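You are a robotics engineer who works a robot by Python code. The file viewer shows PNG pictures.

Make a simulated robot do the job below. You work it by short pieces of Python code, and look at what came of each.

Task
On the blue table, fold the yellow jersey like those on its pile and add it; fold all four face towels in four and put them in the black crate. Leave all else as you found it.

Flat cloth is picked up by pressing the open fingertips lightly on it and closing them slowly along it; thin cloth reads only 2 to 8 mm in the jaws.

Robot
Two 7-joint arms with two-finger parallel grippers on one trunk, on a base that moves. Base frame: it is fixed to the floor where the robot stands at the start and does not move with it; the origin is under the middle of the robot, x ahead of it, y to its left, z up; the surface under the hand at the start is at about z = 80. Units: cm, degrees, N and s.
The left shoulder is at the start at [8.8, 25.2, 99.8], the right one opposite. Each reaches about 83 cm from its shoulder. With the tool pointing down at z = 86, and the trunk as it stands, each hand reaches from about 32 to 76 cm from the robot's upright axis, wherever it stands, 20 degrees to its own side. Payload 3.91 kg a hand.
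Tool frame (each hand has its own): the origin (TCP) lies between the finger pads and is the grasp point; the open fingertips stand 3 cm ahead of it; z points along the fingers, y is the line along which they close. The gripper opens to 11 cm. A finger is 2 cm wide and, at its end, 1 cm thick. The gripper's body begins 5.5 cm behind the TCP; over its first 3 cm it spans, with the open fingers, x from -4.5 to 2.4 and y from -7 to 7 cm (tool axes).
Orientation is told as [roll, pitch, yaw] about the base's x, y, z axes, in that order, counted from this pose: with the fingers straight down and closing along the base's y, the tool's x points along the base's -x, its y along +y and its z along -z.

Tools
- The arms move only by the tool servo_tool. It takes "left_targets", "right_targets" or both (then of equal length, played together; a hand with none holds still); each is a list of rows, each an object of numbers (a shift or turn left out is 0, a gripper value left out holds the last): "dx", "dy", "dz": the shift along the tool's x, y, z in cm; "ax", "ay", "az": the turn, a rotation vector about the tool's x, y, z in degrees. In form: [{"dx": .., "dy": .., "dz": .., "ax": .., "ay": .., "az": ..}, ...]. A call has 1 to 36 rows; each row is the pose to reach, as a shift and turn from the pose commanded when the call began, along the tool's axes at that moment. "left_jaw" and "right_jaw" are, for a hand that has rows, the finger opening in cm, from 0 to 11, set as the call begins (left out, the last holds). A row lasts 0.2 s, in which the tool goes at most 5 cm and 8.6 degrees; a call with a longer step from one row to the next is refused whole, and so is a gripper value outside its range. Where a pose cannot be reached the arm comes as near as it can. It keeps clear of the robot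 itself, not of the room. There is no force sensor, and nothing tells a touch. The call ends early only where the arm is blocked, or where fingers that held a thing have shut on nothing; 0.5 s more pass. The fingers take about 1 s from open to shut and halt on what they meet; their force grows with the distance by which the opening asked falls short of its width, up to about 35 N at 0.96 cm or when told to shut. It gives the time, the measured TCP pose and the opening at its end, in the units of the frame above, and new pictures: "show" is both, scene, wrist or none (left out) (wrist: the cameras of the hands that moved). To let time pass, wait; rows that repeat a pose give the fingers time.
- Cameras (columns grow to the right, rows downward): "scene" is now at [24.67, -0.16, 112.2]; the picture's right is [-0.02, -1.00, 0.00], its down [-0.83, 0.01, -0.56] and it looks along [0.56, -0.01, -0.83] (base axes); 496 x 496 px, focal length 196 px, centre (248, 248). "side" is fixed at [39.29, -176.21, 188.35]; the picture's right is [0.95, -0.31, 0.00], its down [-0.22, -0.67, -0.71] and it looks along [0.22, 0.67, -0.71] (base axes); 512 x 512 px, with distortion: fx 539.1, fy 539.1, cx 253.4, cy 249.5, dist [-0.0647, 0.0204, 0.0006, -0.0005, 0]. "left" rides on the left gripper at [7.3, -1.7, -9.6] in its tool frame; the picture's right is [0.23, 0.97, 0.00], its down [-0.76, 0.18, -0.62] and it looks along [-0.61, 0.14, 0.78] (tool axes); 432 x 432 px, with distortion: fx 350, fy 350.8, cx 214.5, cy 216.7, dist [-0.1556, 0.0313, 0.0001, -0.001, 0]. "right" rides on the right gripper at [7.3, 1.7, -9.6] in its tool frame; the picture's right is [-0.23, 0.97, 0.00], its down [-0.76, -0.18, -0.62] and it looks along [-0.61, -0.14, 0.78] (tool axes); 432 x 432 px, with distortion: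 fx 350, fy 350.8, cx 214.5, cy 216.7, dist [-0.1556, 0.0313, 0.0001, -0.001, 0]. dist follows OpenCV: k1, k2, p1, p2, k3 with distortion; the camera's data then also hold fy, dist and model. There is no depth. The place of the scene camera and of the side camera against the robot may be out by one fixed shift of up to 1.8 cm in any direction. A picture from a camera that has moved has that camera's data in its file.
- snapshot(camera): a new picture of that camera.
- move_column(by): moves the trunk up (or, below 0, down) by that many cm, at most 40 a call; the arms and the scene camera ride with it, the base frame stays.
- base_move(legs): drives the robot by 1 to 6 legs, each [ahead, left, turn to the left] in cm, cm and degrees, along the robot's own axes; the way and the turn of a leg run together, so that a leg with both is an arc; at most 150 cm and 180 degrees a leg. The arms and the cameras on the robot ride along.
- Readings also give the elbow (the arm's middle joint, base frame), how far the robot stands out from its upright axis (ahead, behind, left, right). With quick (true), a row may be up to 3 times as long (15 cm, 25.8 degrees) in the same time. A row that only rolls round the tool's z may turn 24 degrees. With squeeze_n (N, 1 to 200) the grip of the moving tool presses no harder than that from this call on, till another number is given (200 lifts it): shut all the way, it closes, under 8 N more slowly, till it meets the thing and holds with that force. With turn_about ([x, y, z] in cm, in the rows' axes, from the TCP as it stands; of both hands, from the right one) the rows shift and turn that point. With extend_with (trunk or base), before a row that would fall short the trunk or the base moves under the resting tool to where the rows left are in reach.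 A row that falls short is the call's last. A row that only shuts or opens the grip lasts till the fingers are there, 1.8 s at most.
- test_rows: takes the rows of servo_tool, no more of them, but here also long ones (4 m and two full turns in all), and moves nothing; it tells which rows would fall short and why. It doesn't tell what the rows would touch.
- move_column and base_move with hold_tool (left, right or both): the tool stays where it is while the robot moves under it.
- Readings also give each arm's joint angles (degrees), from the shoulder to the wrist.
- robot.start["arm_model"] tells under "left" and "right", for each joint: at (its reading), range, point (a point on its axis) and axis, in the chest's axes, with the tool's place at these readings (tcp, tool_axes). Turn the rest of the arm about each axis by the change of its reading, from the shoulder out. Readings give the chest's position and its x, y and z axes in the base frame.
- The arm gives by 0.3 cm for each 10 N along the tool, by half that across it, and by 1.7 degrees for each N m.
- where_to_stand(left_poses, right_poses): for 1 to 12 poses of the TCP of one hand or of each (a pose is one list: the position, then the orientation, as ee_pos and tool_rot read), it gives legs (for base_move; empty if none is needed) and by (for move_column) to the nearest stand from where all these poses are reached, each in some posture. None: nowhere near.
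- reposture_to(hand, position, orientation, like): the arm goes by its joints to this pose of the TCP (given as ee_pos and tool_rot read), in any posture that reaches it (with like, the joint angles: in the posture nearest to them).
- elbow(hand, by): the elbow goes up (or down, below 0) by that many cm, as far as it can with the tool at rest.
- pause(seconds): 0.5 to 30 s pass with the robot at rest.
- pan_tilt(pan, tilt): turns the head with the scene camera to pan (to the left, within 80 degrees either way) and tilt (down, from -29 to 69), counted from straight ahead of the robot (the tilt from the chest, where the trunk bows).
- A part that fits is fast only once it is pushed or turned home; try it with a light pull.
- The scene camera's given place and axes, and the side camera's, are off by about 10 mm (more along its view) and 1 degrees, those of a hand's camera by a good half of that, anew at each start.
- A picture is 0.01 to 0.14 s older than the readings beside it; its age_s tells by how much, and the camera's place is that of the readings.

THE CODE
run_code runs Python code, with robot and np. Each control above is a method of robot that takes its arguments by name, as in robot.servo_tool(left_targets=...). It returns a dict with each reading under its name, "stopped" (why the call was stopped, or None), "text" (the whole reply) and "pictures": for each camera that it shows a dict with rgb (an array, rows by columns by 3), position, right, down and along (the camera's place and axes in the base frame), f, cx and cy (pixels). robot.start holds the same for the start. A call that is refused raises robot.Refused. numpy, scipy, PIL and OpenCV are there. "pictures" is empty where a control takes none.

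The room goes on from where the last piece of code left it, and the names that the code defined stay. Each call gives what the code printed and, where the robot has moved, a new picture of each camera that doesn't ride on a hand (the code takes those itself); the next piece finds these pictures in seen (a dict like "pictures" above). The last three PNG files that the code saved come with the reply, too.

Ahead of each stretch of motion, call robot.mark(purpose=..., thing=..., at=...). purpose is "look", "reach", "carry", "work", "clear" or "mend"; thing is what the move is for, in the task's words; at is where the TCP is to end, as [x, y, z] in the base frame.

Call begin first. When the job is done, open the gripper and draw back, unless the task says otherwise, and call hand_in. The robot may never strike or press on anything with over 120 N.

Request:
begin()

```text
The code runs in /workdir/runs/start0.
time_s: 0.0
left_ee_pos: [53.05, 23.87, 98.61]
left_tool_rot: [-0.5, 0.3, 0.1]
left_opening: 11.0
left_joint angles: [153.8, 43.4, -98.6, 94.7, 111.6, -98.9, 51.7]
left_elbow: [32.2, 45.9, 111.7]
right_ee_pos: [39.82, -16.76, 101.48]
right_tool_rot: [0.3, -0.3, -0.1]
right_opening: 11.0
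right_joint angles: [155.9, 43.0, -85.5, 118.1, -58.6, 100.5, -100.9]
right_elbow: [31.5, -45.7, 113.19]
trunk travel left (down, up): [-25.7, 25.8]
robot x, y, heading: [0.21, 0.29, -0.1]
stands out: [58.0, 32.0, 53.0, 52.0]
chest position: [7.21, 0.0, 100.95]
chest axes: [[0.8104, 0.0, -0.5858], [0.0, 1.0, 0.0], [0.5858, 0.0, 0.8104]]
head pan, tilt: [-1.0, 56.0]
at 0 s; pictures: scene, side
```

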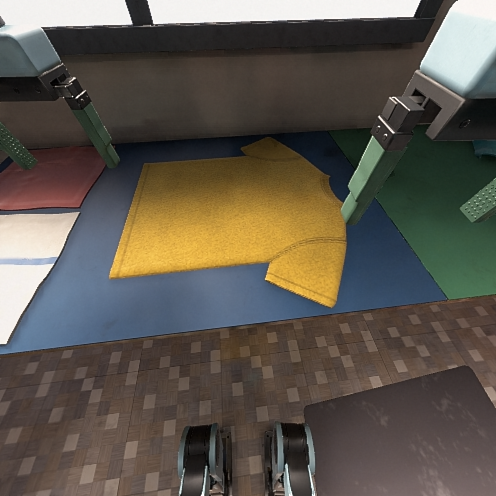

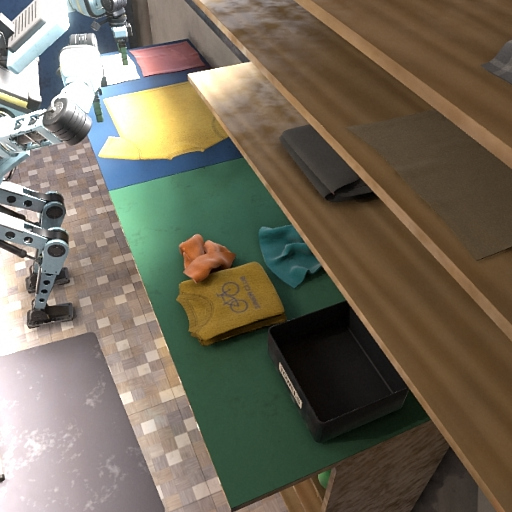

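```python
from PIL import Image
import cv2, json
def save(p,name,scale=2,crop=None):
    a=p['rgb'] if isinstance(p,dict) else p
    im=Image.fromarray(np.asarray(a).astype(np.uint8))
    if crop: im=im.crop(crop)
    im=im.resize((int(im.width*scale),int(im.height*scale)),Image.LANCZOS)
    im.save(name)
print(robot.start.keys())
print({k:v for k,v in robot.start.items() if k not in('pictures','text')})
S0=robot.start['pictures']
for k,p in S0.items(): print(k,{a:b for a,b in p.items() if a!='rgb'})
save(S0['side'],'side.png',2)
robot.mark(purpose="look",thing="face towels",at=[53.05,23.87,98.61])
r=robot.pan_tilt(pan=50,tilt=45); PL=r['pictures']['scene']; save(PL,'l.png')
r=robot.pan_tilt(pan=-55,tilt=45); PR=r['pictures']['scene']; save(PR,'r.png')
print(r['text'])
```

```text
dict_keys(['stopped', 'text', 'time_s', 'left_ee_pos', 'left_tool_rot', 'left_opening', 'left_joint angles', 'left_elbow', 'right_ee_pos', 'right_tool_rot', 'right_opening', 'right_joint angles', 'right_elbow', 'trunk travel left (down, up)', 'robot x, y, heading', 'stands out', 'chest position', 'chest axes', 'head pan, tilt', 'pictures', 'arm_model'])
{'stopped': None, 'time_s': 0.0, 'left_ee_pos': [53.05, 23.87, 98.61], 'left_tool_rot': [-0.5, 0.3, 0.1], 'left_opening': 11.0, 'left_joint angles': [153.8, 43.4, -98.6, 94.7, 111.6, -98.9, 51.7], 'left_elbow': [32.2, 45.9, 111.7], 'right_ee_pos': [39.82, -16.76, 101.48], 'right_tool_rot': [0.3, -0.3, -0.1], 'right_opening': 11.0, 'right_joint angles': [155.9, 43.0, -85.5, 118.1, -58.6, 100.5, -100.9], 'right_elbow': [31.5, -45.7, 113.19], 'trunk travel left (down, up)': [-25.7, 25.8], 'robot x, y, heading': [0.21, 0.29, -0.1], 'stands out': [58.0, 32.0, 53.0, 52.0], 'chest position': [7.21, 0.0, 100.95], 'chest axes': [[0.8104, 0.0, -0.5858],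 [0.0, 1.0, 0.0], [0.5858, 0.0, 0.8104]], 'head pan, tilt': [-1.0, 56.0], 'arm_model': {'left': {'at': [153.85, 43.39, -98.59, 94.73, 111.64, -98.85, 51.69], 'range': [[-66.0, 170.0], [-23.0, 147.0], [-147.0, 147.0], [2.0, 144.0], [-164.0, 164.0], [-115.0, 115.0], [-172.0, 172.0]], 'point': [[2.0, 18.2, 0.0], [2.0, 25.2, 0.0], [5.2, 32.06, 6.51], [13.96, 45.91, 23.34], [19.01, 40.19, 30.22], [27.48, 24.04, 40.42], [30.68, 23.99, 35.95]], 'axis': [[0.0, -1.0, 0.0], [-0.8976, 0.0, 0.4407], [-0.3203, -0.687, -0.6523], [0.8424, 0.1085, -0.5279], [-0.4055, 0.7727, -0.4883], [-0.6406, -0.6213, -0.4512], [-0.5819, 0.0094, 0.8132]], 'slides': [False, False, False, False, False, False, False], 'tcp': [38.54, 23.87, 24.97], 'tool_axes': [[-0.8133, -0.0017, -0.5819], [0.0041, 1.0, -0.0086], [0.5819, -0.0094, -0.8132]]}, 'right': {'at': [155.87, 43.02, -85.46, 118.11, -58.63, 100.47, -100.92], 'range': [[-66.0, 170.0], [-23.0, 147.0], [-147.0, 147.0], [2.0, 144.0], [-164.0, 164.0], [-115.0, 115.0], [-172.0, 172.0]], 'point': [[2.0, -18.2, 0.0], [2.0, -25.2, 0.0], [4.98, -32.01, 6.66], [12.56, -45.72, 24.16], [14.05, -37.02, 29.42], [14.9, -16.87, 34.89], [18.14, -16.84, 30.45]], 'axis': [[0.0, -1.0, 0.0], [0.9126, 0.0, -0.4089], [0.2989, -0.6823, 0.6672], [-0.9318, -0.0579, 0.3582], [0.0407, 0.9643, 0.2618], [-0.793, 0.1906, -0.5786], [0.5903, 0.0057, -0.8071]], 'slides': [False, False, False, False, False, False, False], 'tcp': [26.11, -16.77, 19.56], 'tool_axes': [[-0.8072, 0.0012, -0.5903], [-0.0024, 1.0, 0.0053], [0.5903, 0.0057, -0.8071]]}}}
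scene {'position': array([ 24.67,  -0.16, 112.2 ]), 'right': array([-0.0176, -0.9998,  0.    ]), 'down': array([-0.8294,  0.0146, -0.5585]), 'along': array([ 0.5584, -0.0098, -0.8295]), 'f': 196.2, 'cx': 248.0, 'cy': 248.0, 'age_s': 0.045}
right {'position': array([ 32.55, -15.19, 110.99]), 'right': array([0.228 , 0.9737, 0.0066]), 'down': array([ 0.7571, -0.1816,  0.6275]), 'along': array([ 0.6122, -0.1381, -0.7785]), 'f': 350.0, 'cx': 214.5, 'cy': 216.7, 'fy': 350.8, 'dist': array([-1.556e-01,  3.130e-02,  1.000e-04, -1.000e-03,  0.000e+00]), 'model': 'radial', 'age_s': 0.036}
left {'position': array([ 45.84,  22.22, 108.3 ]), 'right': array([-0.2294,  0.9733, -0.0086]), 'down': array([0.7635, 0.1854, 0.6186]), 'along': array([ 0.6037,  0.1354, -0.7857]), 'f': 350.0, 'cx': 214.5, 'cy': 216.7, 'fy': 350.8, 'dist': array([-1.556e-01,  3.130e-02,  1.000e-04, -1.000e-03,  0.000e+00]), 'model': 'radial', 'age_s': 0.029}
side {'position': array([  39.29, -176.21,  188.35]), 'right': array([ 0.9505, -0.3108,  0.    ]), 'down': array([-0.2203, -0.6737, -0.7054]), 'along': array([ 0.2192,  0.6704, -0.7088]), 'f': 539.1, 'cx': 253.4, 'cy': 249.5, 'fy': 539.1, 'dist': array([-0.0647,  0.0204,  0.0006, -0.0005,  0.    ]), 'model': 'radial', 'age_s': 0.042}
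time_s: 3.8
left_ee_pos: [53.05, 23.87, 98.61]
left_tool_rot: [-0.5, 0.3, 0.1]
left_opening: 11.0
left_joint angles: [153.8, 43.4, -98.6, 94.7, 111.6, -98.9, 51.7]
left_elbow: [32.2, 45.9, 111.7]
right_ee_pos: [39.82, -16.76, 101.48]
right_tool_rot: [0.3, -0.3, -0.1]
right_opening: 11.0
right_joint angles: [155.9, 43.0, -85.5, 118.1, -58.6, 100.5, -100.9]
right_elbow: [31.5, -45.7, 113.19]
trunk travel left (down, up): [-25.7, 25.8]
robot x, y, heading: [0.21, 0.29, -0.1]
stands out: [58.0, 32.0, 53.0, 52.0]
chest position: [7.21, 0.0, 100.95]
chest axes: [[0.8104, 0.0, -0.5858], [0.0, 1.0, 0.0], [0.5858, 0.0, 0.8104]]
head pan, tilt: [-55.1, 45.0]
at 4 s; pictures: scene, side, side.png, l.png, r.png
```

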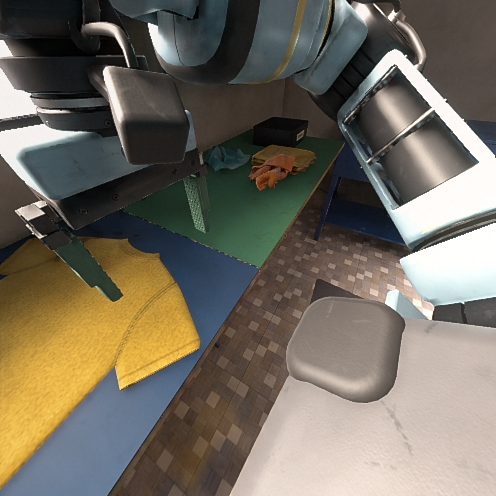

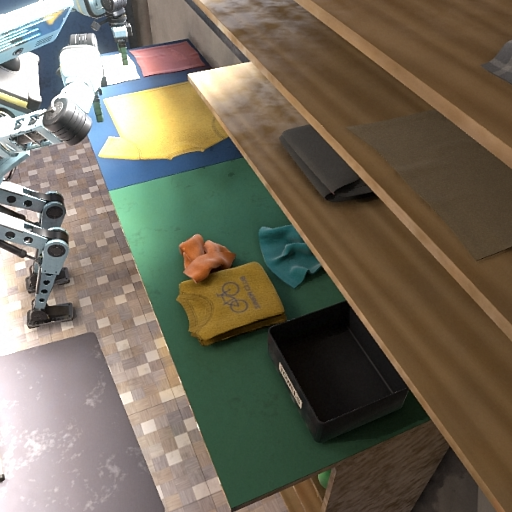

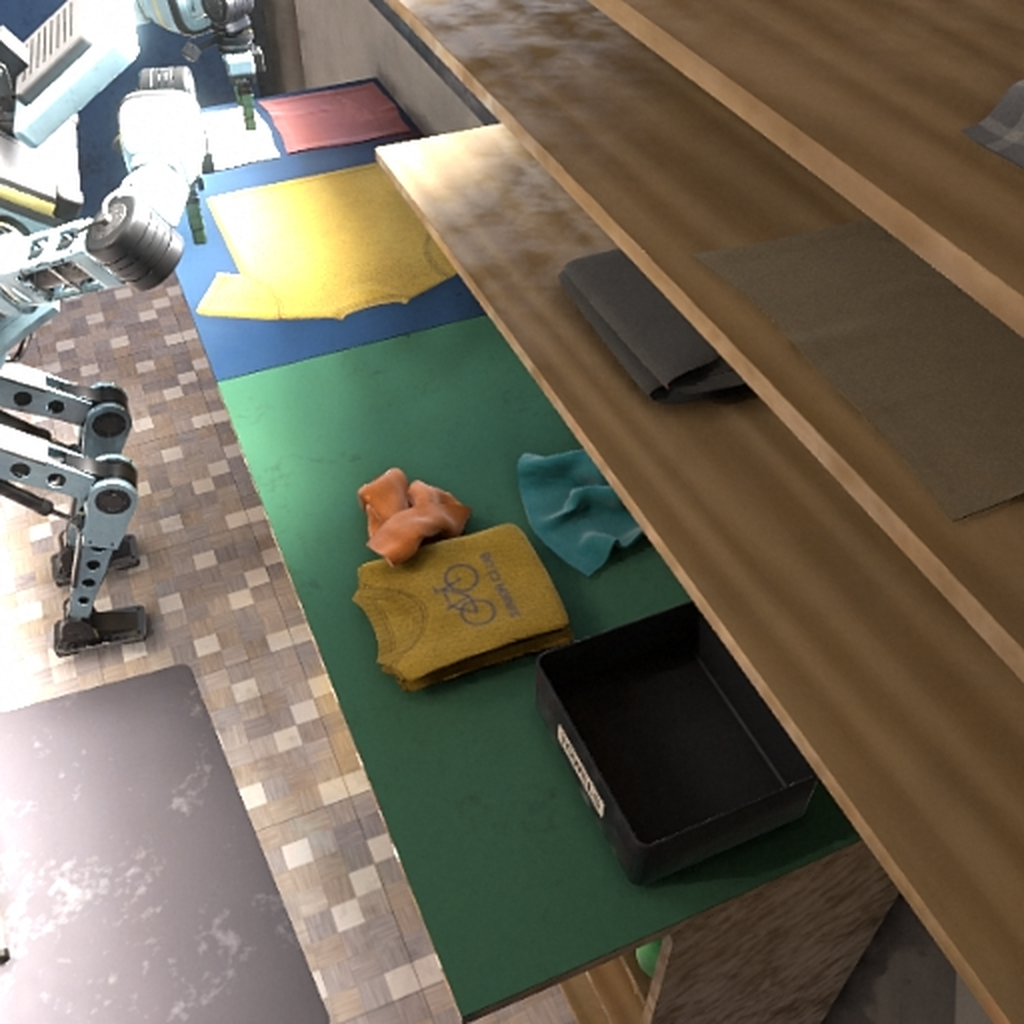

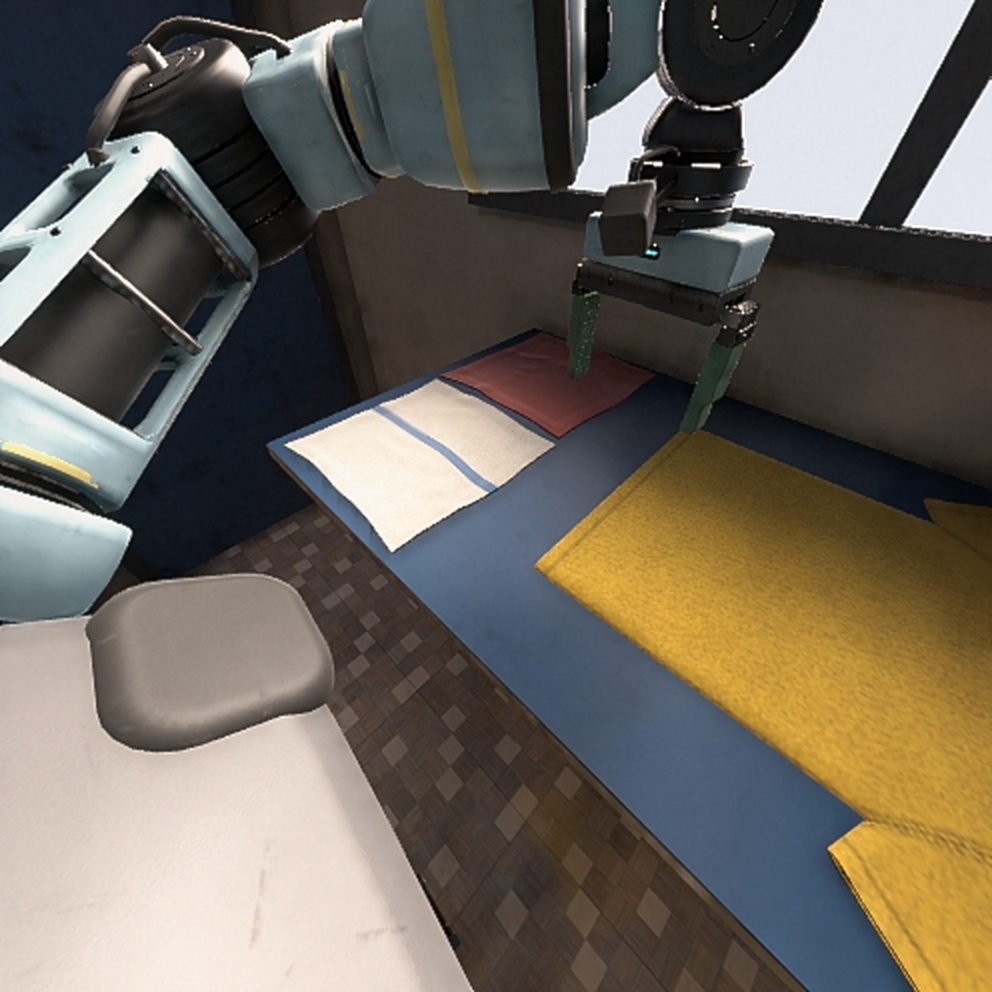

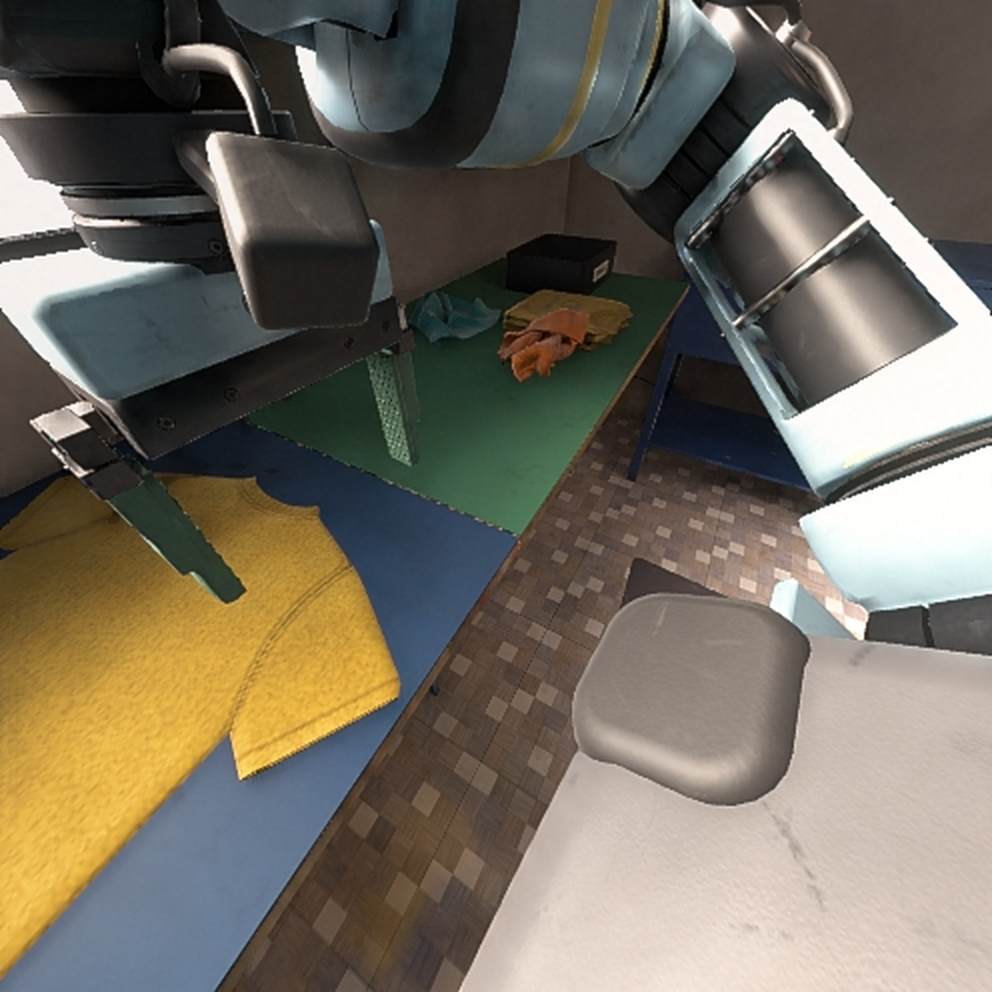

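```python
def proj(p,P):
    P=np.asarray(P,float); d=P-np.asarray(p['position'])
    x=d@np.asarray(p['right']); y=d@np.asarray(p['down']); z=d@np.asarray(p['along'])
    zz=np.where(z>1e-3,z,1e-3)
    x=x/zz;y=y/zz
    if 'dist' in p:
        k1,k2,p1,p2,k3=p['dist']; r2=x*x+y*y
        bad=r2>1.2
        c=1+k1*r2+k2*r2*r2+k3*r2**3
        x,y=x*c+2*p1*x*y+p2*(r2+2*x*x), y*c+p1*(r2+2*y*y)+2*p2*x*y
        x=np.where(bad,99,x)
    u=p['cx']+p['f']*x; v=p['cy']+p.get('fy',p['f'])*y
    u=np.where(z>1e-3,u,-999)
    return np.stack([u,v],-1)
def ray(p,uv):
    x=(uv[0]-p['cx'])/p['f']; y=(uv[1]-p['cy'])/p.get('fy',p['f'])
    if 'dist' in p:
        K=np.array([[p['f'],0,p['cx']],[0,p['fy'],p['cy']],[0,0,1]])
        x,y=cv2.undistortPointsIter(np.array([[uv]],float),K,np.array(p['dist'],float),None,None,(3,50,1e-8))[0,0]
    d=np.asarray(p['right'])*x+np.asarray(p['down'])*y+np.asarray(p['along'])
    return np.asarray(p['position'],float),d/np.linalg.norm(d)
def onz(p,uv,z=80):
    o,d=ray(p,uv); return o+d*(z-o[2])/d[2]
def tri(*obs):
    A=np.zeros((3,3));b=np.zeros(3)
    for p,uv in obs:
        o,d=ray(p,uv);M=np.eye(3)-np.outer(d,d);A+=M;b+=M@o
    X=np.linalg.solve(A,b)
    return X,[float(np.linalg.norm(np.cross(X-ray(p,uv)[0],ray(p,uv)[1]))) for p,uv in obs]
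def ortho(p,name,xr,yr,z=80,s=8,grid=10,pts=None):
    # up = +x, left = +y
    H=int((xr[1]-xr[0])*s);W=int((yr[1]-yr[0])*s)
    X=xr[1]-(np.arange(H)+.5)/s; Y=yr[1]-(np.arange(W)+.5)/s
    P=np.stack([np.repeat(X[:,None],W,1),np.repeat(Y[None,:],H,0),np.full((H,W),z)],-1)
    uv=proj(p,P).astype(np.float32)
    im=cv2.remap(np.ascontiguousarray(p['rgb']).astype(np.uint8),uv[...,0],uv[...,1],cv2.INTER_CUBIC)
    raw=im.copy()
    if grid:
        ov=im.copy()
        for x in range(int(np.ceil(xr[0]/grid)*grid),int(xr[1])+1,grid):
            r_=int((xr[1]-x)*s); cv2.line(ov,(0,r_),(W,r_),(255,255,255),1)
        for y in range(int(np.ceil(yr[0]/grid)*grid),int(yr[1])+1,grid):
            c=int((yr[1]-y)*s); cv2.line(ov,(c,0),(c,H),(255,255,255),1)
        im=cv2.addWeighted(ov,.35,im,.65,0)
        for x in range(int(np.ceil(xr[0]/grid)*grid),int(xr[1])+1,grid):
            r_=int((xr[1]-x)*s); cv2.putText(im,str(x),(2,r_-2),0,.45,(0,255,255),1)
        for y in range(int(np.ceil(yr[0]/grid)*grid),int(yr[1])+1,grid):
            c=int((yr[1]-y)*s); cv2.putText(im,str(y),(c+2,12),0,.45,(0,255,255),1)
    if pts is not None:
        for q in pts: cv2.circle(im,(int((yr[1]-q[1])*s),int((xr[1]-q[0])*s)),4,(255,0,255),1)
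    if name: Image.fromarray(im).save(name)
    return raw
ortho(S0['scene'],'a.png',(20,110),(-60,70),s=8)
ortho(S0['side'],'b.png',(-40,120),(-170,90),s=5)
ortho(PL,'c.png',(20,110),(-10,90),s=10)
# triangulate features
print(tri((S0['scene'],(109.5,277)),(S0['side'],(103.5,99))))
print(tri((S0['scene'],(334,307)),(S0['side'],(98.5,156))))
print(tri((S0['scene'],(448,299)),(S0['side'],(109.5,190.5))))
print('stool',tri((S0['scene'],(468,365)),(S0['side'],(95,332))))
```

```text
(array([41.79811087, 25.85105366, 79.0229657 ]), [0.7980286052482074, 0.7980286052482082])
(array([ 35.25614832, -14.36409977,  80.13272844]), [0.8759956084959891, 0.8759956084959944])
(array([ 36.40771209, -34.22358292,  79.84606899]), [0.9245771937452981, 0.9245771937452844])
stool (array([ 24.97000745, -62.74707607,  47.65629459]), [2.1609970708983535, 2.1609970708983415])
at 4 s; pictures: a.png, b.png, c.png
```

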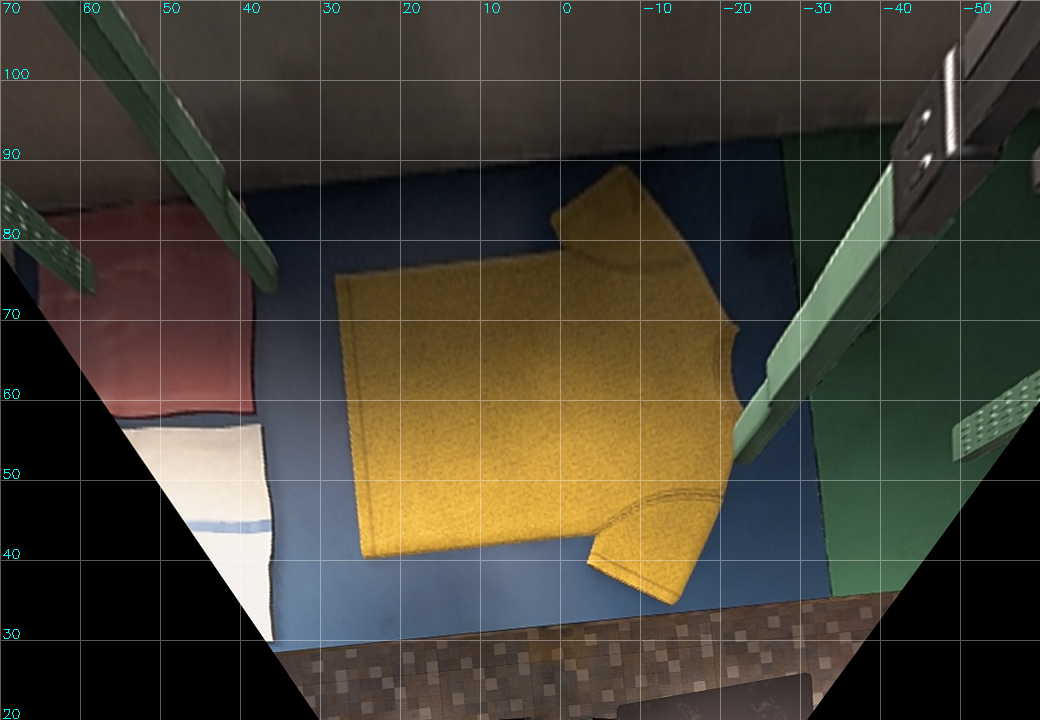

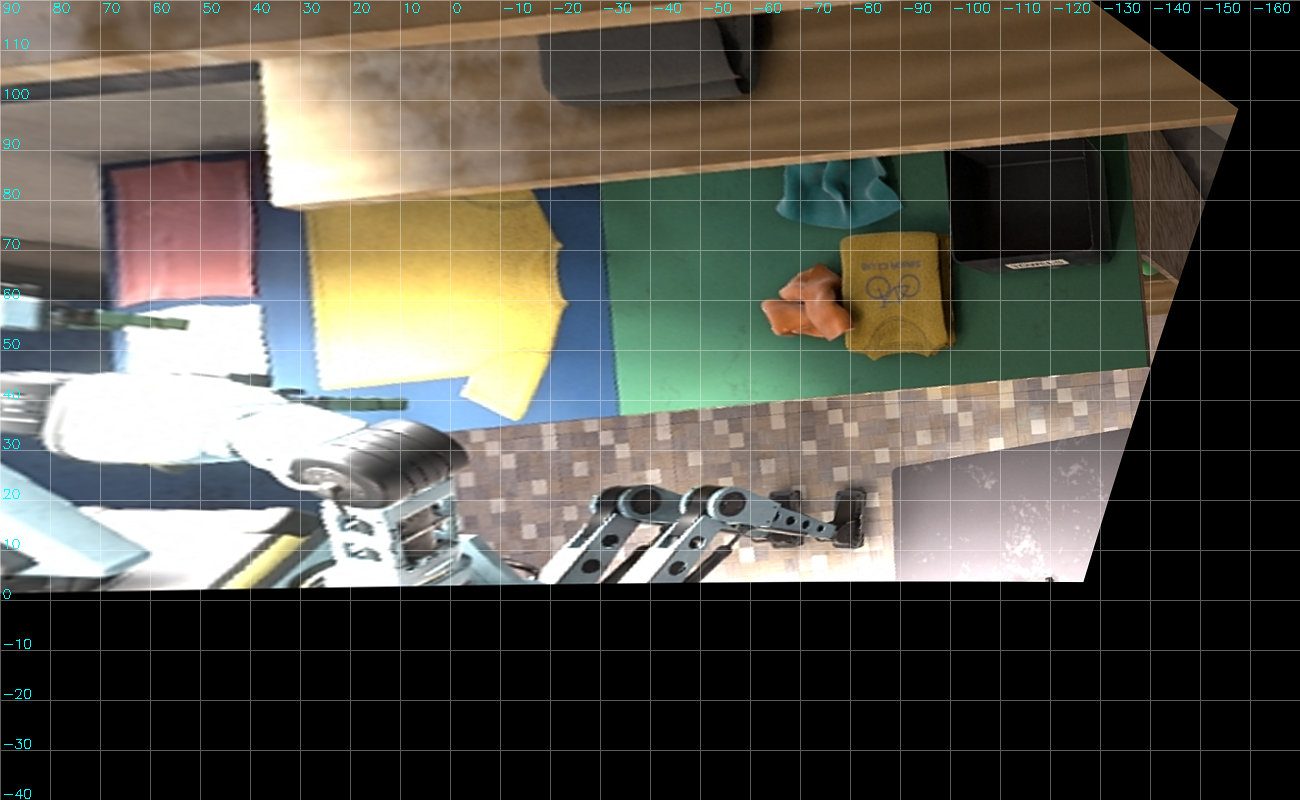

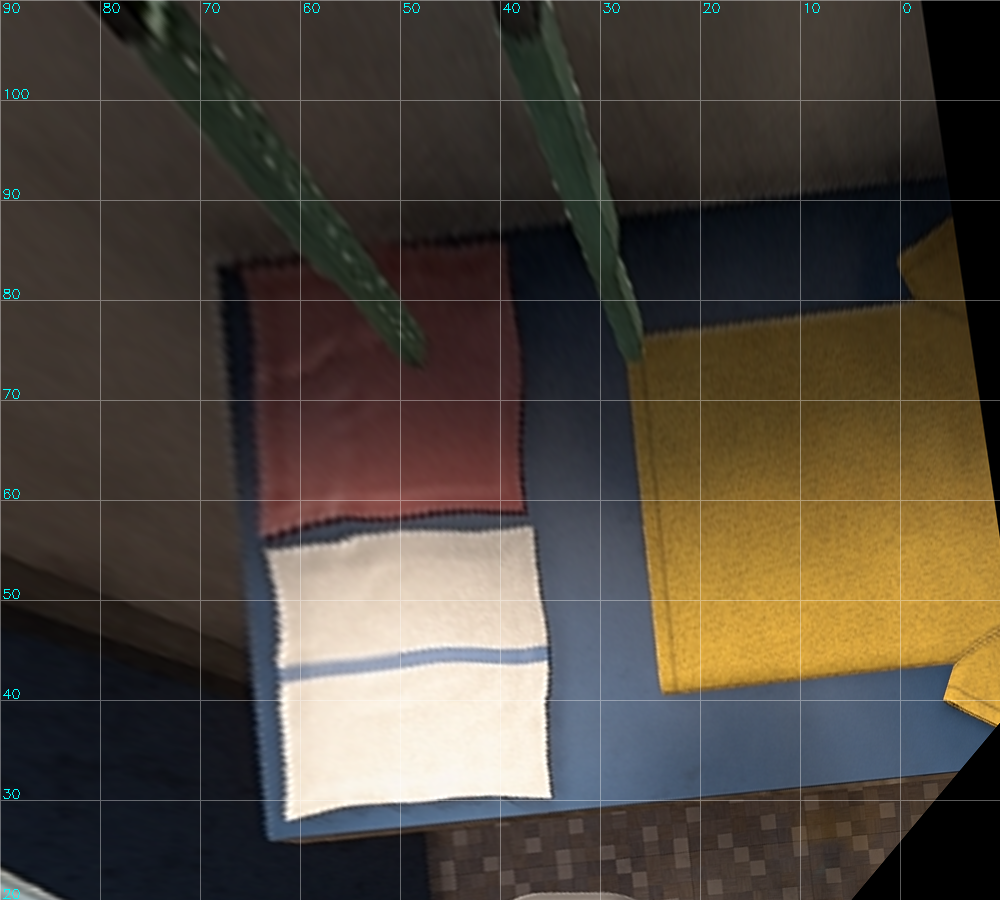

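```python
save(S0['side'],'a.png',6,crop=(160,215,330,365))
save(S0['left'],'b.png',2); save(S0['right'],'c.png',2)
```

```text
at 4 s; pictures: a.png, b.png, c.png
```

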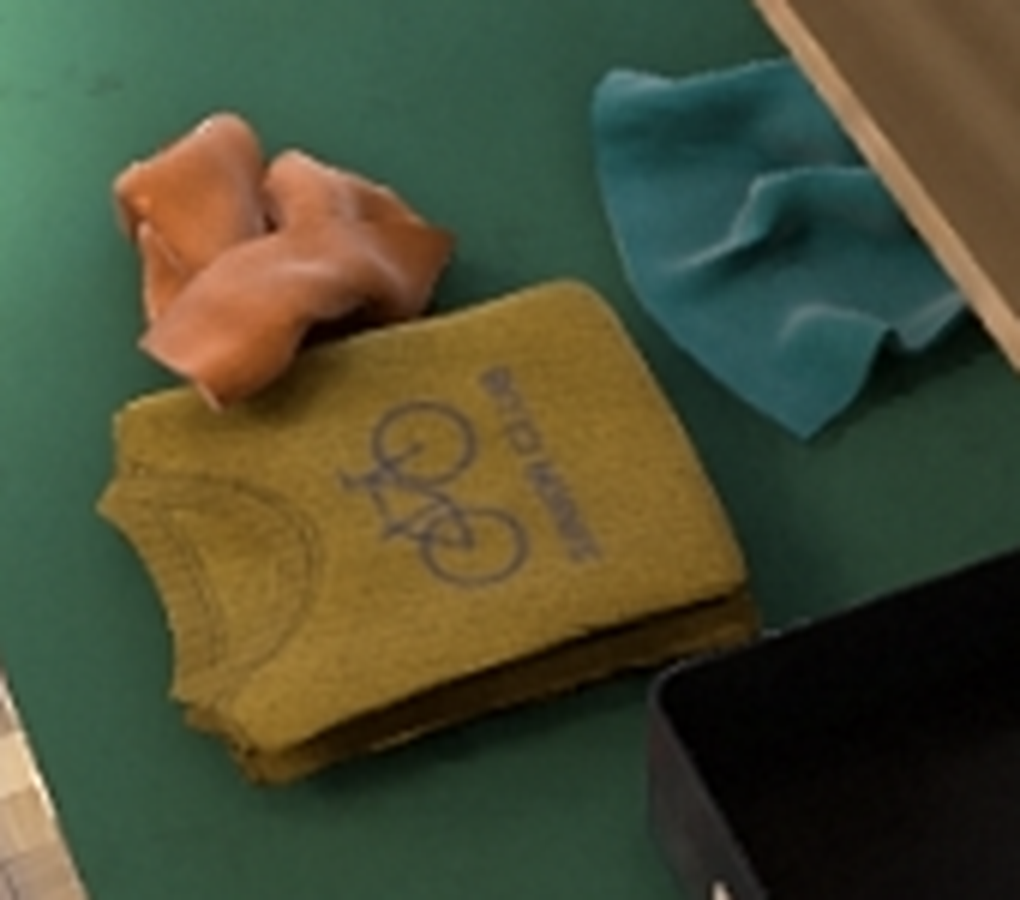

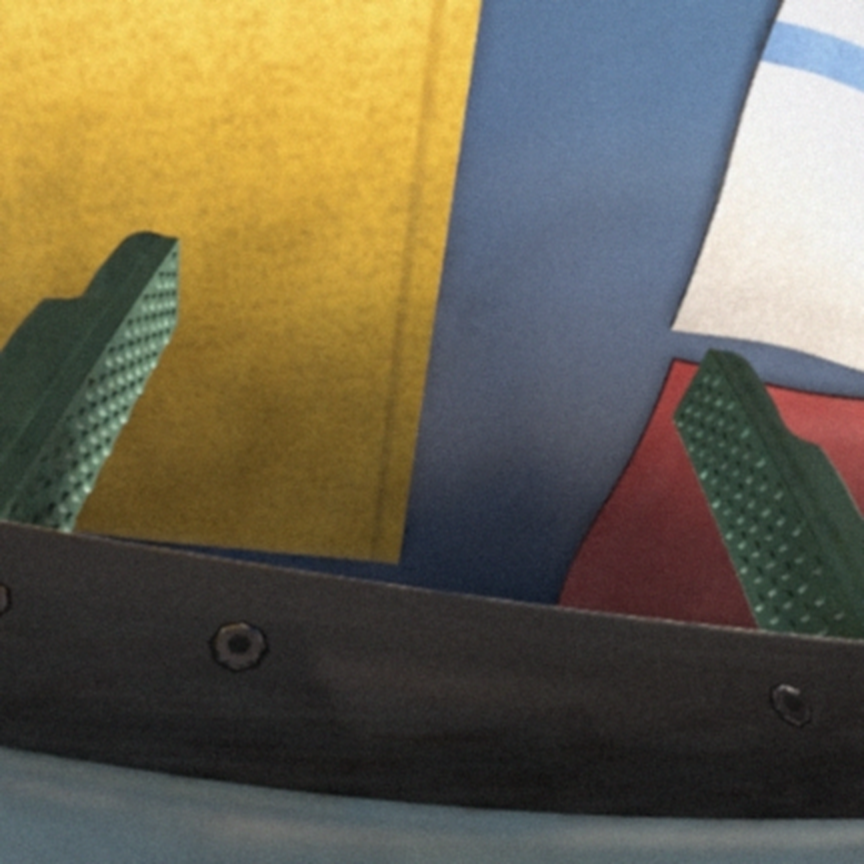

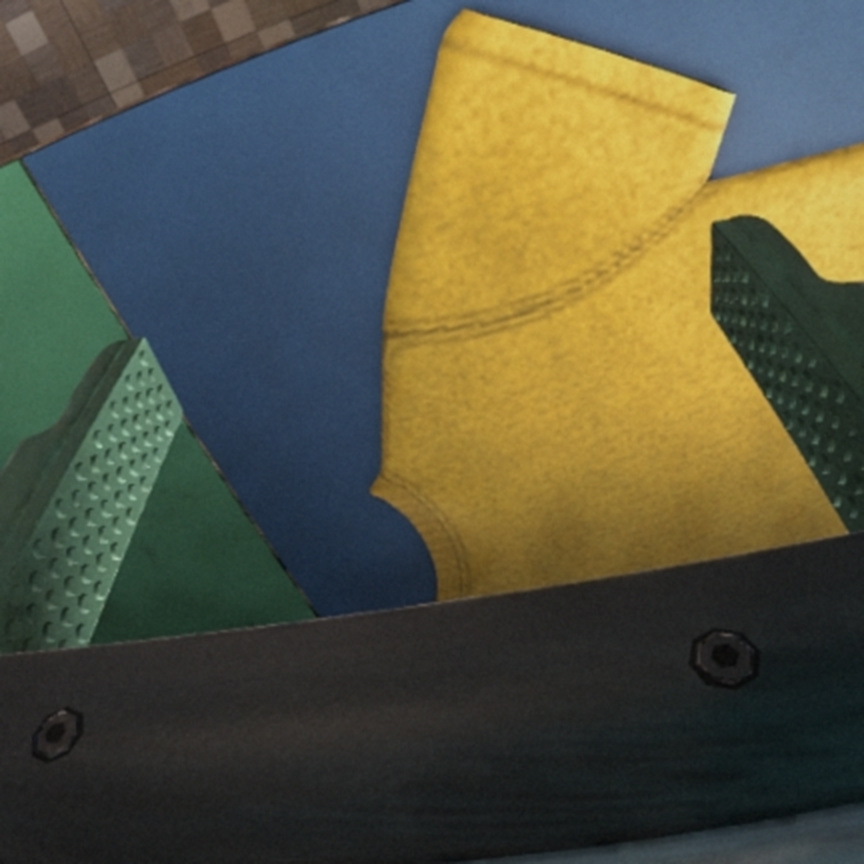

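```python
def grid_crop(p,name,crop,scale):
    im=Image.fromarray(np.asarray(p['rgb']).astype(np.uint8)).crop(crop)
    im=np.array(im.resize((im.width*scale,im.height*scale),Image.BICUBIC))
    step=10 if scale>=5 else 20
    for u in range((crop[0]//step+1)*step,crop[2],step):
        c=int((u-crop[0]+.5)*scale); cv2.line(im,(c,0),(c,8),(0,255,255),1); cv2.putText(im,str(u),(c-10,20),0,.35,(0,255,255),1)
        for v in range((crop[1]//step+1)*step,crop[3],step):
            r_=int((v-crop[1]+.5)*scale); cv2.circle(im,(c,r_),1,(0,255,255),-1)
    for v in range((crop[1]//step+1)*step,crop[3],step):
        r_=int((v-crop[1]+.5)*scale); cv2.putText(im,str(v),(2,r_+4),0,.35,(0,255,255),1)
    Image.fromarray(im).save(name)
grid_crop(S0['scene'],'a.png',(0,110,200,300),5)
grid_crop(S0['scene'],'b.png',(230,120,496,320),4)
for n,uv in dict(hemfar=(400,563),white=(672,330),red=(674,359)).items():
    print(n,onz(S0['left'],np.array(uv)/2-.25).round(1))
for n,uv in dict(slo=(465,10),slu=(736,94),pit=(709,181),col=(371,491),joint=(22,160)).items():
    print(n,onz(S0['right'],np.array(uv)/2-.25).round(1))
from scipy.spatial.transform import Rotation as Rot
R0=np.diag([-1.,1,-1])
def Rof(rpy): return Rot.from_euler('xyz',rpy,degrees=True).as_matrix()@R0
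def rpyof(R): return Rot.from_matrix(R@R0.T).as_euler('xyz',degrees=True)
for h in('left','right'):
    R=Rof(robot.start[h+'_tool_rot']);t=np.array(robot.start[h+'_ee_pos'])
    for q in [(1,5.5,3),(-1,5.5,3),(1,-5.5,3),(-1,-5.5,3)]:
        print(h,q,(proj(S0[h],t+R@np.array(q))*2).round(0),proj(S0['scene'],t+R@np.array(q)).round(1))
```

```text
hemfar [77.7 27.6 80. ]
white [58.9 36.7 80. ]
red [60.3 37.5 80. ]
slo [ 36.2 -14.4  80. ]
slu [41.7 -3.5 80. ]
pit [45.4 -4.8 80. ]
col [ 60.4 -25.2  80. ]
joint [ 36.9 -35.2  80. ]
left (1, 5.5, 3) [690. 348.] [ 43.7 159.6]
left (-1, 5.5, 3) [652. 420.] [ 51.1 152.1]
left (1, -5.5, 3) [167. 238.] [118.8 158.2]
left (-1, -5.5, 3) [166. 325.] [123.4 150.7]
right (1, 5.5, 3) [698. 237.] [357.6 204.8]
right (-1, 5.5, 3) [699. 325.] [351.4 191.2]
right (1, -5.5, 3) [170. 347.] [467.3 204. ]
right (-1, -5.5, 3) [208. 420.] [455.2 190.5]
at 4 s; pictures: a.png, b.png
```

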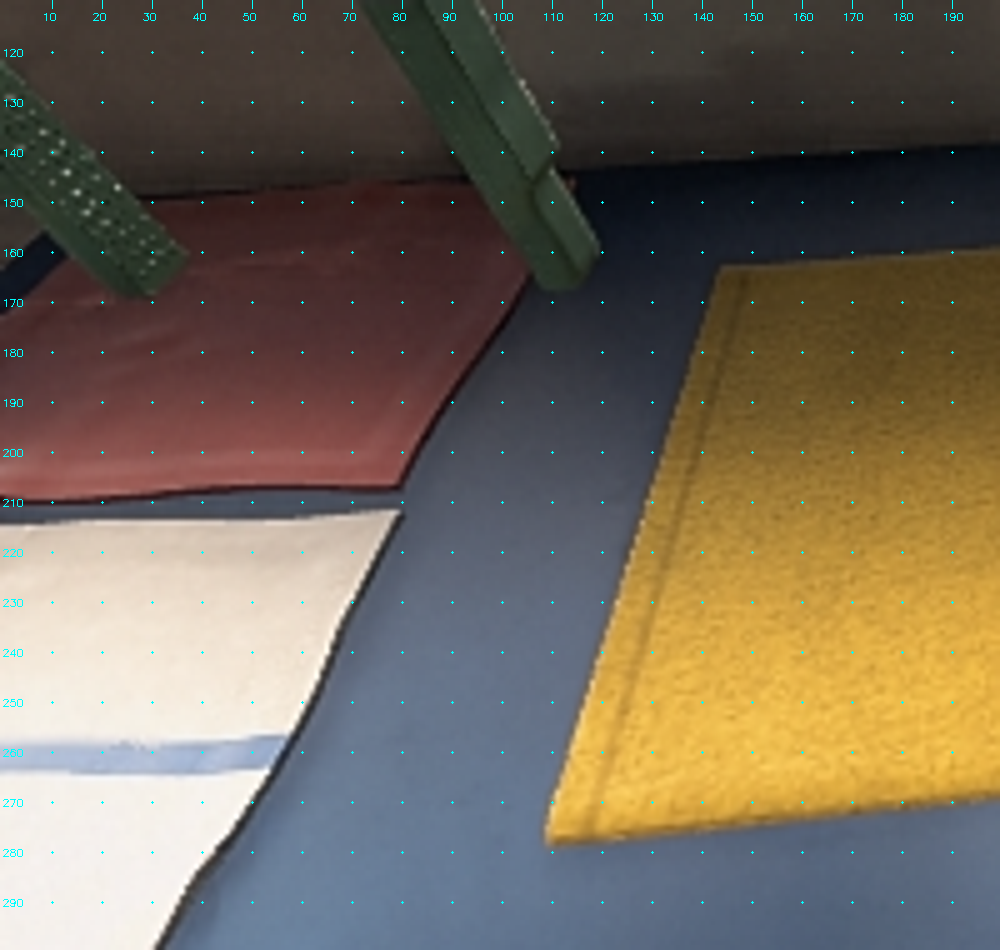

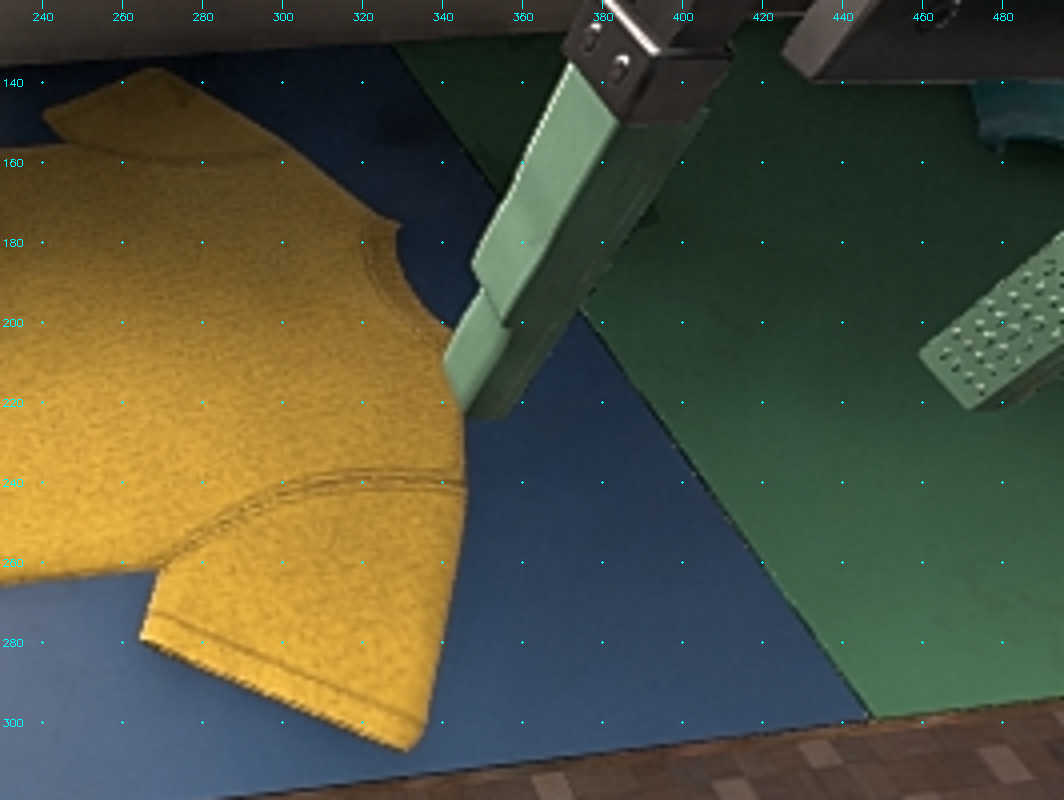

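```python
from scipy.optimize import least_squares
def corr(p,c):
    # c: shift (right,down,along) and rotvec (deg) in camera axes
    M=np.stack([p['right'],p['down'],p['along']],1)
    U,_,Vt=np.linalg.svd(M);M=U@Vt
    M2=M@Rot.from_rotvec(np.radians(c[3:6])).as_matrix()
    q=dict(p);q['position']=np.asarray(p['position'])+M@np.asarray(c[:3]);q['right'],q['down'],q['along']=M2.T
    return q
def tp(r,h,q): return np.array(r[h+'_ee_pos'])+Rof(r[h+'_tool_rot'])@np.array(q,float)
st=robot.start
H2=lambda u,v:(u/2-.25,v/2-.25)
FIX=[] # cam, picture, hand, 3D point, uv
for q,uv in [((1,-5.5,3),(178,238)),((-1,-5.5,3),(178,325)),((1,5.5,3),(711,349)),((-1,5.5,3),(674,419))]: FIX.append(('left',S0['left'],None,tp(st,'left',q),H2(*uv)))
for q,uv in [((1,5.5,3),(712,222)),((-1,5.5,3),(710,312)),((1,-5.5,3),(144,338)),((-1,-5.5,3),(183,413))]: FIX.append(('right',S0['right'],None,tp(st,'right',q),H2(*uv)))
for q,uv in [((1,5.5,3),(30.5,168.5)),((-1,5.5,3),(37.5,160.5)),((1,-5.5,3),(107,167.5))]: FIX.append(('scene',S0['scene'],'left',tp(st,'left',q),uv))
for q,uv in [((1,5.5,3),(355,224)),((1,-5.5,3),(472,221.5)),((-1,-5.5,3),(459.5,208))]: FIX.append(('scene',S0['scene'],'right',tp(st,'right',q),uv))
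FIX.append(('scene',PL,'left',tp(st,'left',(1,5.5,3)),H2(574,378)))
FIX.append(('scene',PL,'left',tp(st,'left',(-1,5.5,3)),H2(588,373)))
FIX.append(('scene',PR,'right',tp(st,'right',(1,-5.5,3)),H2(409,465)))
FIX.append(('scene',PR,'right',tp(st,'right',(-1,-5.5,3)),H2(391,456)))
OBS={ # name: (height over table, [(cam,pic,uv)])
'hemfar':(.4,[('left',S0['left'],H2(400,563)),('scene',S0['scene'],(143.7,162.7))]),
'hemnear':(.4,[('scene',S0['scene'],(108.5,278)),('scene',PL,H2(535,568)),('side',S0['side'],H2(206,198))]),
'white':(.4,[('left',S0['left'],H2(672,330)),('scene',S0['scene'],(79.5,211.5)),('scene',PL,H2(556,444)),('side',S0['side'],H2(281,157))]),
'red':(.4,[('left',S0['left'],H2(674,359)),('scene',S0['scene'],(79,206.5)),('side',S0['side'],H2(288,153))]),
'slu':(.5,[('right',S0['right'],H2(736,94)),('scene',S0['scene'],(264.3,278.5)),('scene',PL,H2(829,848)),('scene',PR,H2(240,779)),('side',S0['side'],H2(218,272))]),
'slo':(.5,[('right',S0['right'],H2(465,10)),('scene',S0['scene'],(331.5,307.3)),('side',S0['side'],H2(196,311))]),
'pit':(.4,[('right',S0['right'],H2(709,181)),('scene',S0['scene'],(269,262)),('scene',PL,H2(864,820)),('scene',PR,H2(230,733))]),
'col':(.4,[('right',S0['right'],H2(371,491)),('scene',PR,H2(319,507)),('side',S0['side'],H2(342,319))]),
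'colfar':(.4,[('scene',S0['scene'],(330,175.5)),('scene',PR,H2(256,477)),('side',S0['side'],H2(406,303))]),
'joint':(0,[('right',S0['right'],H2(22,160)),('scene',S0['scene'],(447.5,299)),('scene',PR,H2(518,538)),('side',S0['side'],H2(219,381))]),
}
CN=['scene','left','right','side']
def fit(zprior=(80,1.0)):
    names=list(OBS)
    def res(x):
        C={n:x[6*i:6*i+6] for i,n in enumerate(CN)}; zt=x[24]; off={'left':x[25:28],'right':x[28:31]}
        out=[]
        for n in CN:
            s=np.array([.6,.6,1.0,.6,.6,.6])*(1.2 if n in('scene','side') else .7)
            out+=list(C[n]/s)
        out.append((zt-zprior[0])/zprior[1]); out+=list(x[25:31]/.25)
        def cam(n,p):
            q=corr(p,C[n])
            if n in off: q['position']=q['position']+off[n]
            return q
        for n,p,h,P,uv in FIX:
            if n in off: out+=list((proj(corr(p,C[n]),P)-uv)/1.5)
            else: out+=list((proj(cam(n,p),P+off[h])-uv)/1.2)
        for i,k in enumerate(names):
            P=np.array([x[31+2*i],x[32+2*i],zt+OBS[k][0]])
            for n,p,uv in OBS[k][1]: out+=list((proj(cam(n,p),P)-uv)/(1.5 if n in off else 1.))
        return np.array(out)
    x0=np.zeros(31+2*len(names));x0[24]=80
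    for i,k in enumerate(names): x0[31+2*i:33+2*i]=onz(OBS[k][1][0][1],OBS[k][1][0][2])[:2]
    s=least_squares(res,x0,loss='soft_l1')
    cov=np.linalg.inv(s.jac.T@s.jac)
    C={n:s.x[6*i:6*i+6] for i,n in enumerate(CN)}
    print({k:v.round(2) for k,v in C.items()},'zt',s.x[24].round(2),'+-',np.sqrt(cov[24,24]).round(2),'off',s.x[25:31].round(2),'rms',np.sqrt((s.fun**2).mean()).round(2),np.abs(s.fun).max().round(1))
    for i,k in enumerate(names): print(k,s.x[31+2*i:33+2*i].round(1))
    return C,s.x[24]
CC,ZT=fit()
def C(p,n): return corr(p,CC[n])
```

```text
{'scene': array([ 0.32, -0.76,  0.3 ,  0.47,  0.1 ,  0.63]), 'left': array([-0.32, -0.09,  0.27, -0.21, -0.16,  0.23]), 'right': array([ 0.11,  0.09,  1.03,  0.1 ,  0.28, -0.19]), 'side': array([-0.39,  0.29, -0.21, -0.07, -0.09,  0.17])} zt 79.92 +- 0.28 off [-0.28  0.92  0.1  -1.41  0.22 -0.14] rms 0.78 5.7
hemfar [77.4 28. ]
hemnear [41.6 24.2]
white [58.7 37.2]
red [60.2 37.9]
slu [40.6 -3.7]
slo [ 35.3 -14.2]
pit [44.1 -4.9]
col [ 58.6 -24.4]
colfar [ 70.1 -23.3]
joint [ 36.2 -34.3]
at 4 s; pictures: none, as the robot has not moved
```

```python
for n,p,h,P,uv in FIX: print(n,h,P.round(1),np.round(uv,1),(proj(C(p,n),P)-uv).round(1))
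for k in OBS:
    print(k,[(n,onz(C(p,n),uv,ZT+OBS[k][0])[:2].round(1).tolist()) for n,p,uv in OBS[k][1]])
```

```text
left None [52.  18.3 95.7] [ 88.8 118.8] [ 0.7 -0.7]
left None [54.  18.3 95.7] [ 88.8 162.2] [-0.2  0.5]
left None [52.  29.3 95.6] [355.2 174.2] [ 0.1 -0.7]
left None [54.  29.3 95.6] [336.8 209.2] [-1.   0.7]
right None [ 38.8 -11.2  98.5] [355.8 110.8] [-0.7 -1.3]
right None [ 40.8 -11.2  98.5] [354.8 155.8] [0.1 1.6]
right None [ 38.8 -22.2  98.4] [ 71.8 168.8] [-0.2 -0.6]
right None [ 40.8 -22.2  98.5] [ 91.2 206.2] [1.1 1.1]
scene left [52.  29.3 95.6] [ 30.5 168.5] [ 7.9 -0.6]
scene left [54.  29.3 95.6] [ 37.5 160.5] [ 8.6 -0.3]
scene left [52.  18.3 95.7] [107.  167.5] [ 7.3 -1.8]
scene right [ 38.8 -11.2  98.5] [355 224] [  0.1 -11.6]
scene right [ 38.8 -22.2  98.4] [472.  221.5] [ -6.  -11.1]
scene right [ 40.8 -22.2  98.5] [459.5 208. ] [ -6.  -11.5]
scene left [52.  29.3 95.6] [286.8 188.8] [5.1 2.3]
scene left [54.  29.3 95.6] [293.8 186.2] [4.8 1.6]
scene right [ 38.8 -22.2  98.4] [204.2 232.2] [-6.8 -5.1]
scene right [ 40.8 -22.2  98.5] [195.2 227.8] [-8.5 -5.9]
hemfar [('left', [77.5, 27.1]), ('scene', [77.6, 27.8])]
hemnear [('scene', [41.7, 24.3]), ('scene', [41.6, 24.1]), ('side', [41.5, 24.5])]
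white [('left', [59.0, 36.1]), ('scene', [58.7, 37.2]), ('scene', [58.8, 37.4]), ('side', [58.5, 36.4])]
red [('left', [60.4, 36.9]), ('scene', [60.4, 38.1]), ('side', [60.1, 37.7])]
slu [('right', [42.0, -3.9]), ('scene', [40.7, -3.7]), ('scene', [40.6, -3.8]), ('scene', [40.5, -3.7]), ('side', [40.4, -3.2])]
slo [('right', [36.7, -14.4]), ('scene', [35.2, -14.2]), ('side', [35.2, -14.2])]
pit [('right', [45.6, -5.1]), ('scene', [44.1, -4.8]), ('scene', [44.0, -4.8]), ('scene', [44.0, -4.9])]
col [('right', [60.2, -24.7]), ('scene', [58.5, -24.4]), ('side', [58.7, -24.5])]
colfar [('scene', [70.0, -23.3]), ('scene', [69.9, -23.2]), ('side', [70.2, -23.4])]
joint [('right', [37.6, -34.7]), ('scene', [36.2, -34.4]), ('scene', [36.1, -34.1]), ('side', [36.5, -34.1])]
at 4 s; pictures: none, as the robot has not moved
```

```python
SD=C(S0['side'],'side')
f6=lambda u,v:(160+(u+.5)/6-.5,215+(v+.5)/6-.5)
pts=dict(c1=(97,510),c2=(172,696),s1=(115,412),s2=(270,752),b1=(578,281),b2=(748,585),s2low=(262,783),b2low=(762,635))
for z in (80,82,84,86):
    Q={k:onz(SD,f6(*v),z) for k,v in pts.items()}
    d=lambda a,b:round(float(np.linalg.norm(Q[a]-Q[b])),1)
    print(z,'collar',d('c1','c2'),'wS',d('s1','s2'),'wB',d('b1','b2'),'L',d('s1','b1'),d('s2','b2'),'tot',np.linalg.norm((Q['c1']+Q['c2']-Q['b1']-Q['b2'])/2).round(1),{k:v[:2].round(1).tolist() for k,v in Q.items()})
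grid_crop(PR,'a.png',(190,100,350,210),7)
ortho(SD,'b.png',(40,100),(-140,-50),z=83,s=12,grid=5)
ortho(C(S0['scene'],'scene'),'c.png',(28,96),(-36,36),z=80.3,s=14,grid=5)
```

```text
80 collar 10.7 wS 20.0 wB 19.1 L 22.1 21.5 tot 24.4 {'c1': [47.1, -85.2], 'c2': [47.9, -95.9], 's1': [49.1, -80.0], 's2': [51.1, -99.9], 'b1': [71.2, -78.8], 'b2': [72.4, -97.9], 's2low': [50.4, -101.2], 'b2low': [72.1, -100.6]}
82 collar 10.5 wS 19.6 wB 18.8 L 21.7 21.1 tot 23.9 {'c1': [47.0, -86.9], 'c2': [47.8, -97.4], 's1': [48.9, -81.7], 's2': [50.8, -101.3], 'b1': [70.6, -80.6], 'b2': [71.8, -99.4], 's2low': [50.2, -102.6], 'b2low': [71.5, -102.0]}
84 collar 10.3 wS 19.3 wB 18.4 L 21.3 20.7 tot 23.5 {'c1': [46.8, -88.6], 'c2': [47.6, -98.9], 's1': [48.7, -83.5], 's2': [50.6, -102.7], 'b1': [70.0, -82.4], 'b2': [71.2, -100.8], 's2low': [50.0, -104.0], 'b2low': [70.8, -103.4]}
86 collar 10.1 wS 18.9 wB 18.1 L 20.9 20.3 tot 23.0 {'c1': [46.7, -90.3], 'c2': [47.4, -100.4], 's1': [48.5, -85.3], 's2': [50.4, -104.1], 'b1': [69.4, -84.2], 'b2': [70.6, -102.3], 's2low': [49.7, -105.4], 'b2low': [70.2, -104.8]}
at 4 s; pictures: a.png, b.png, c.png
```

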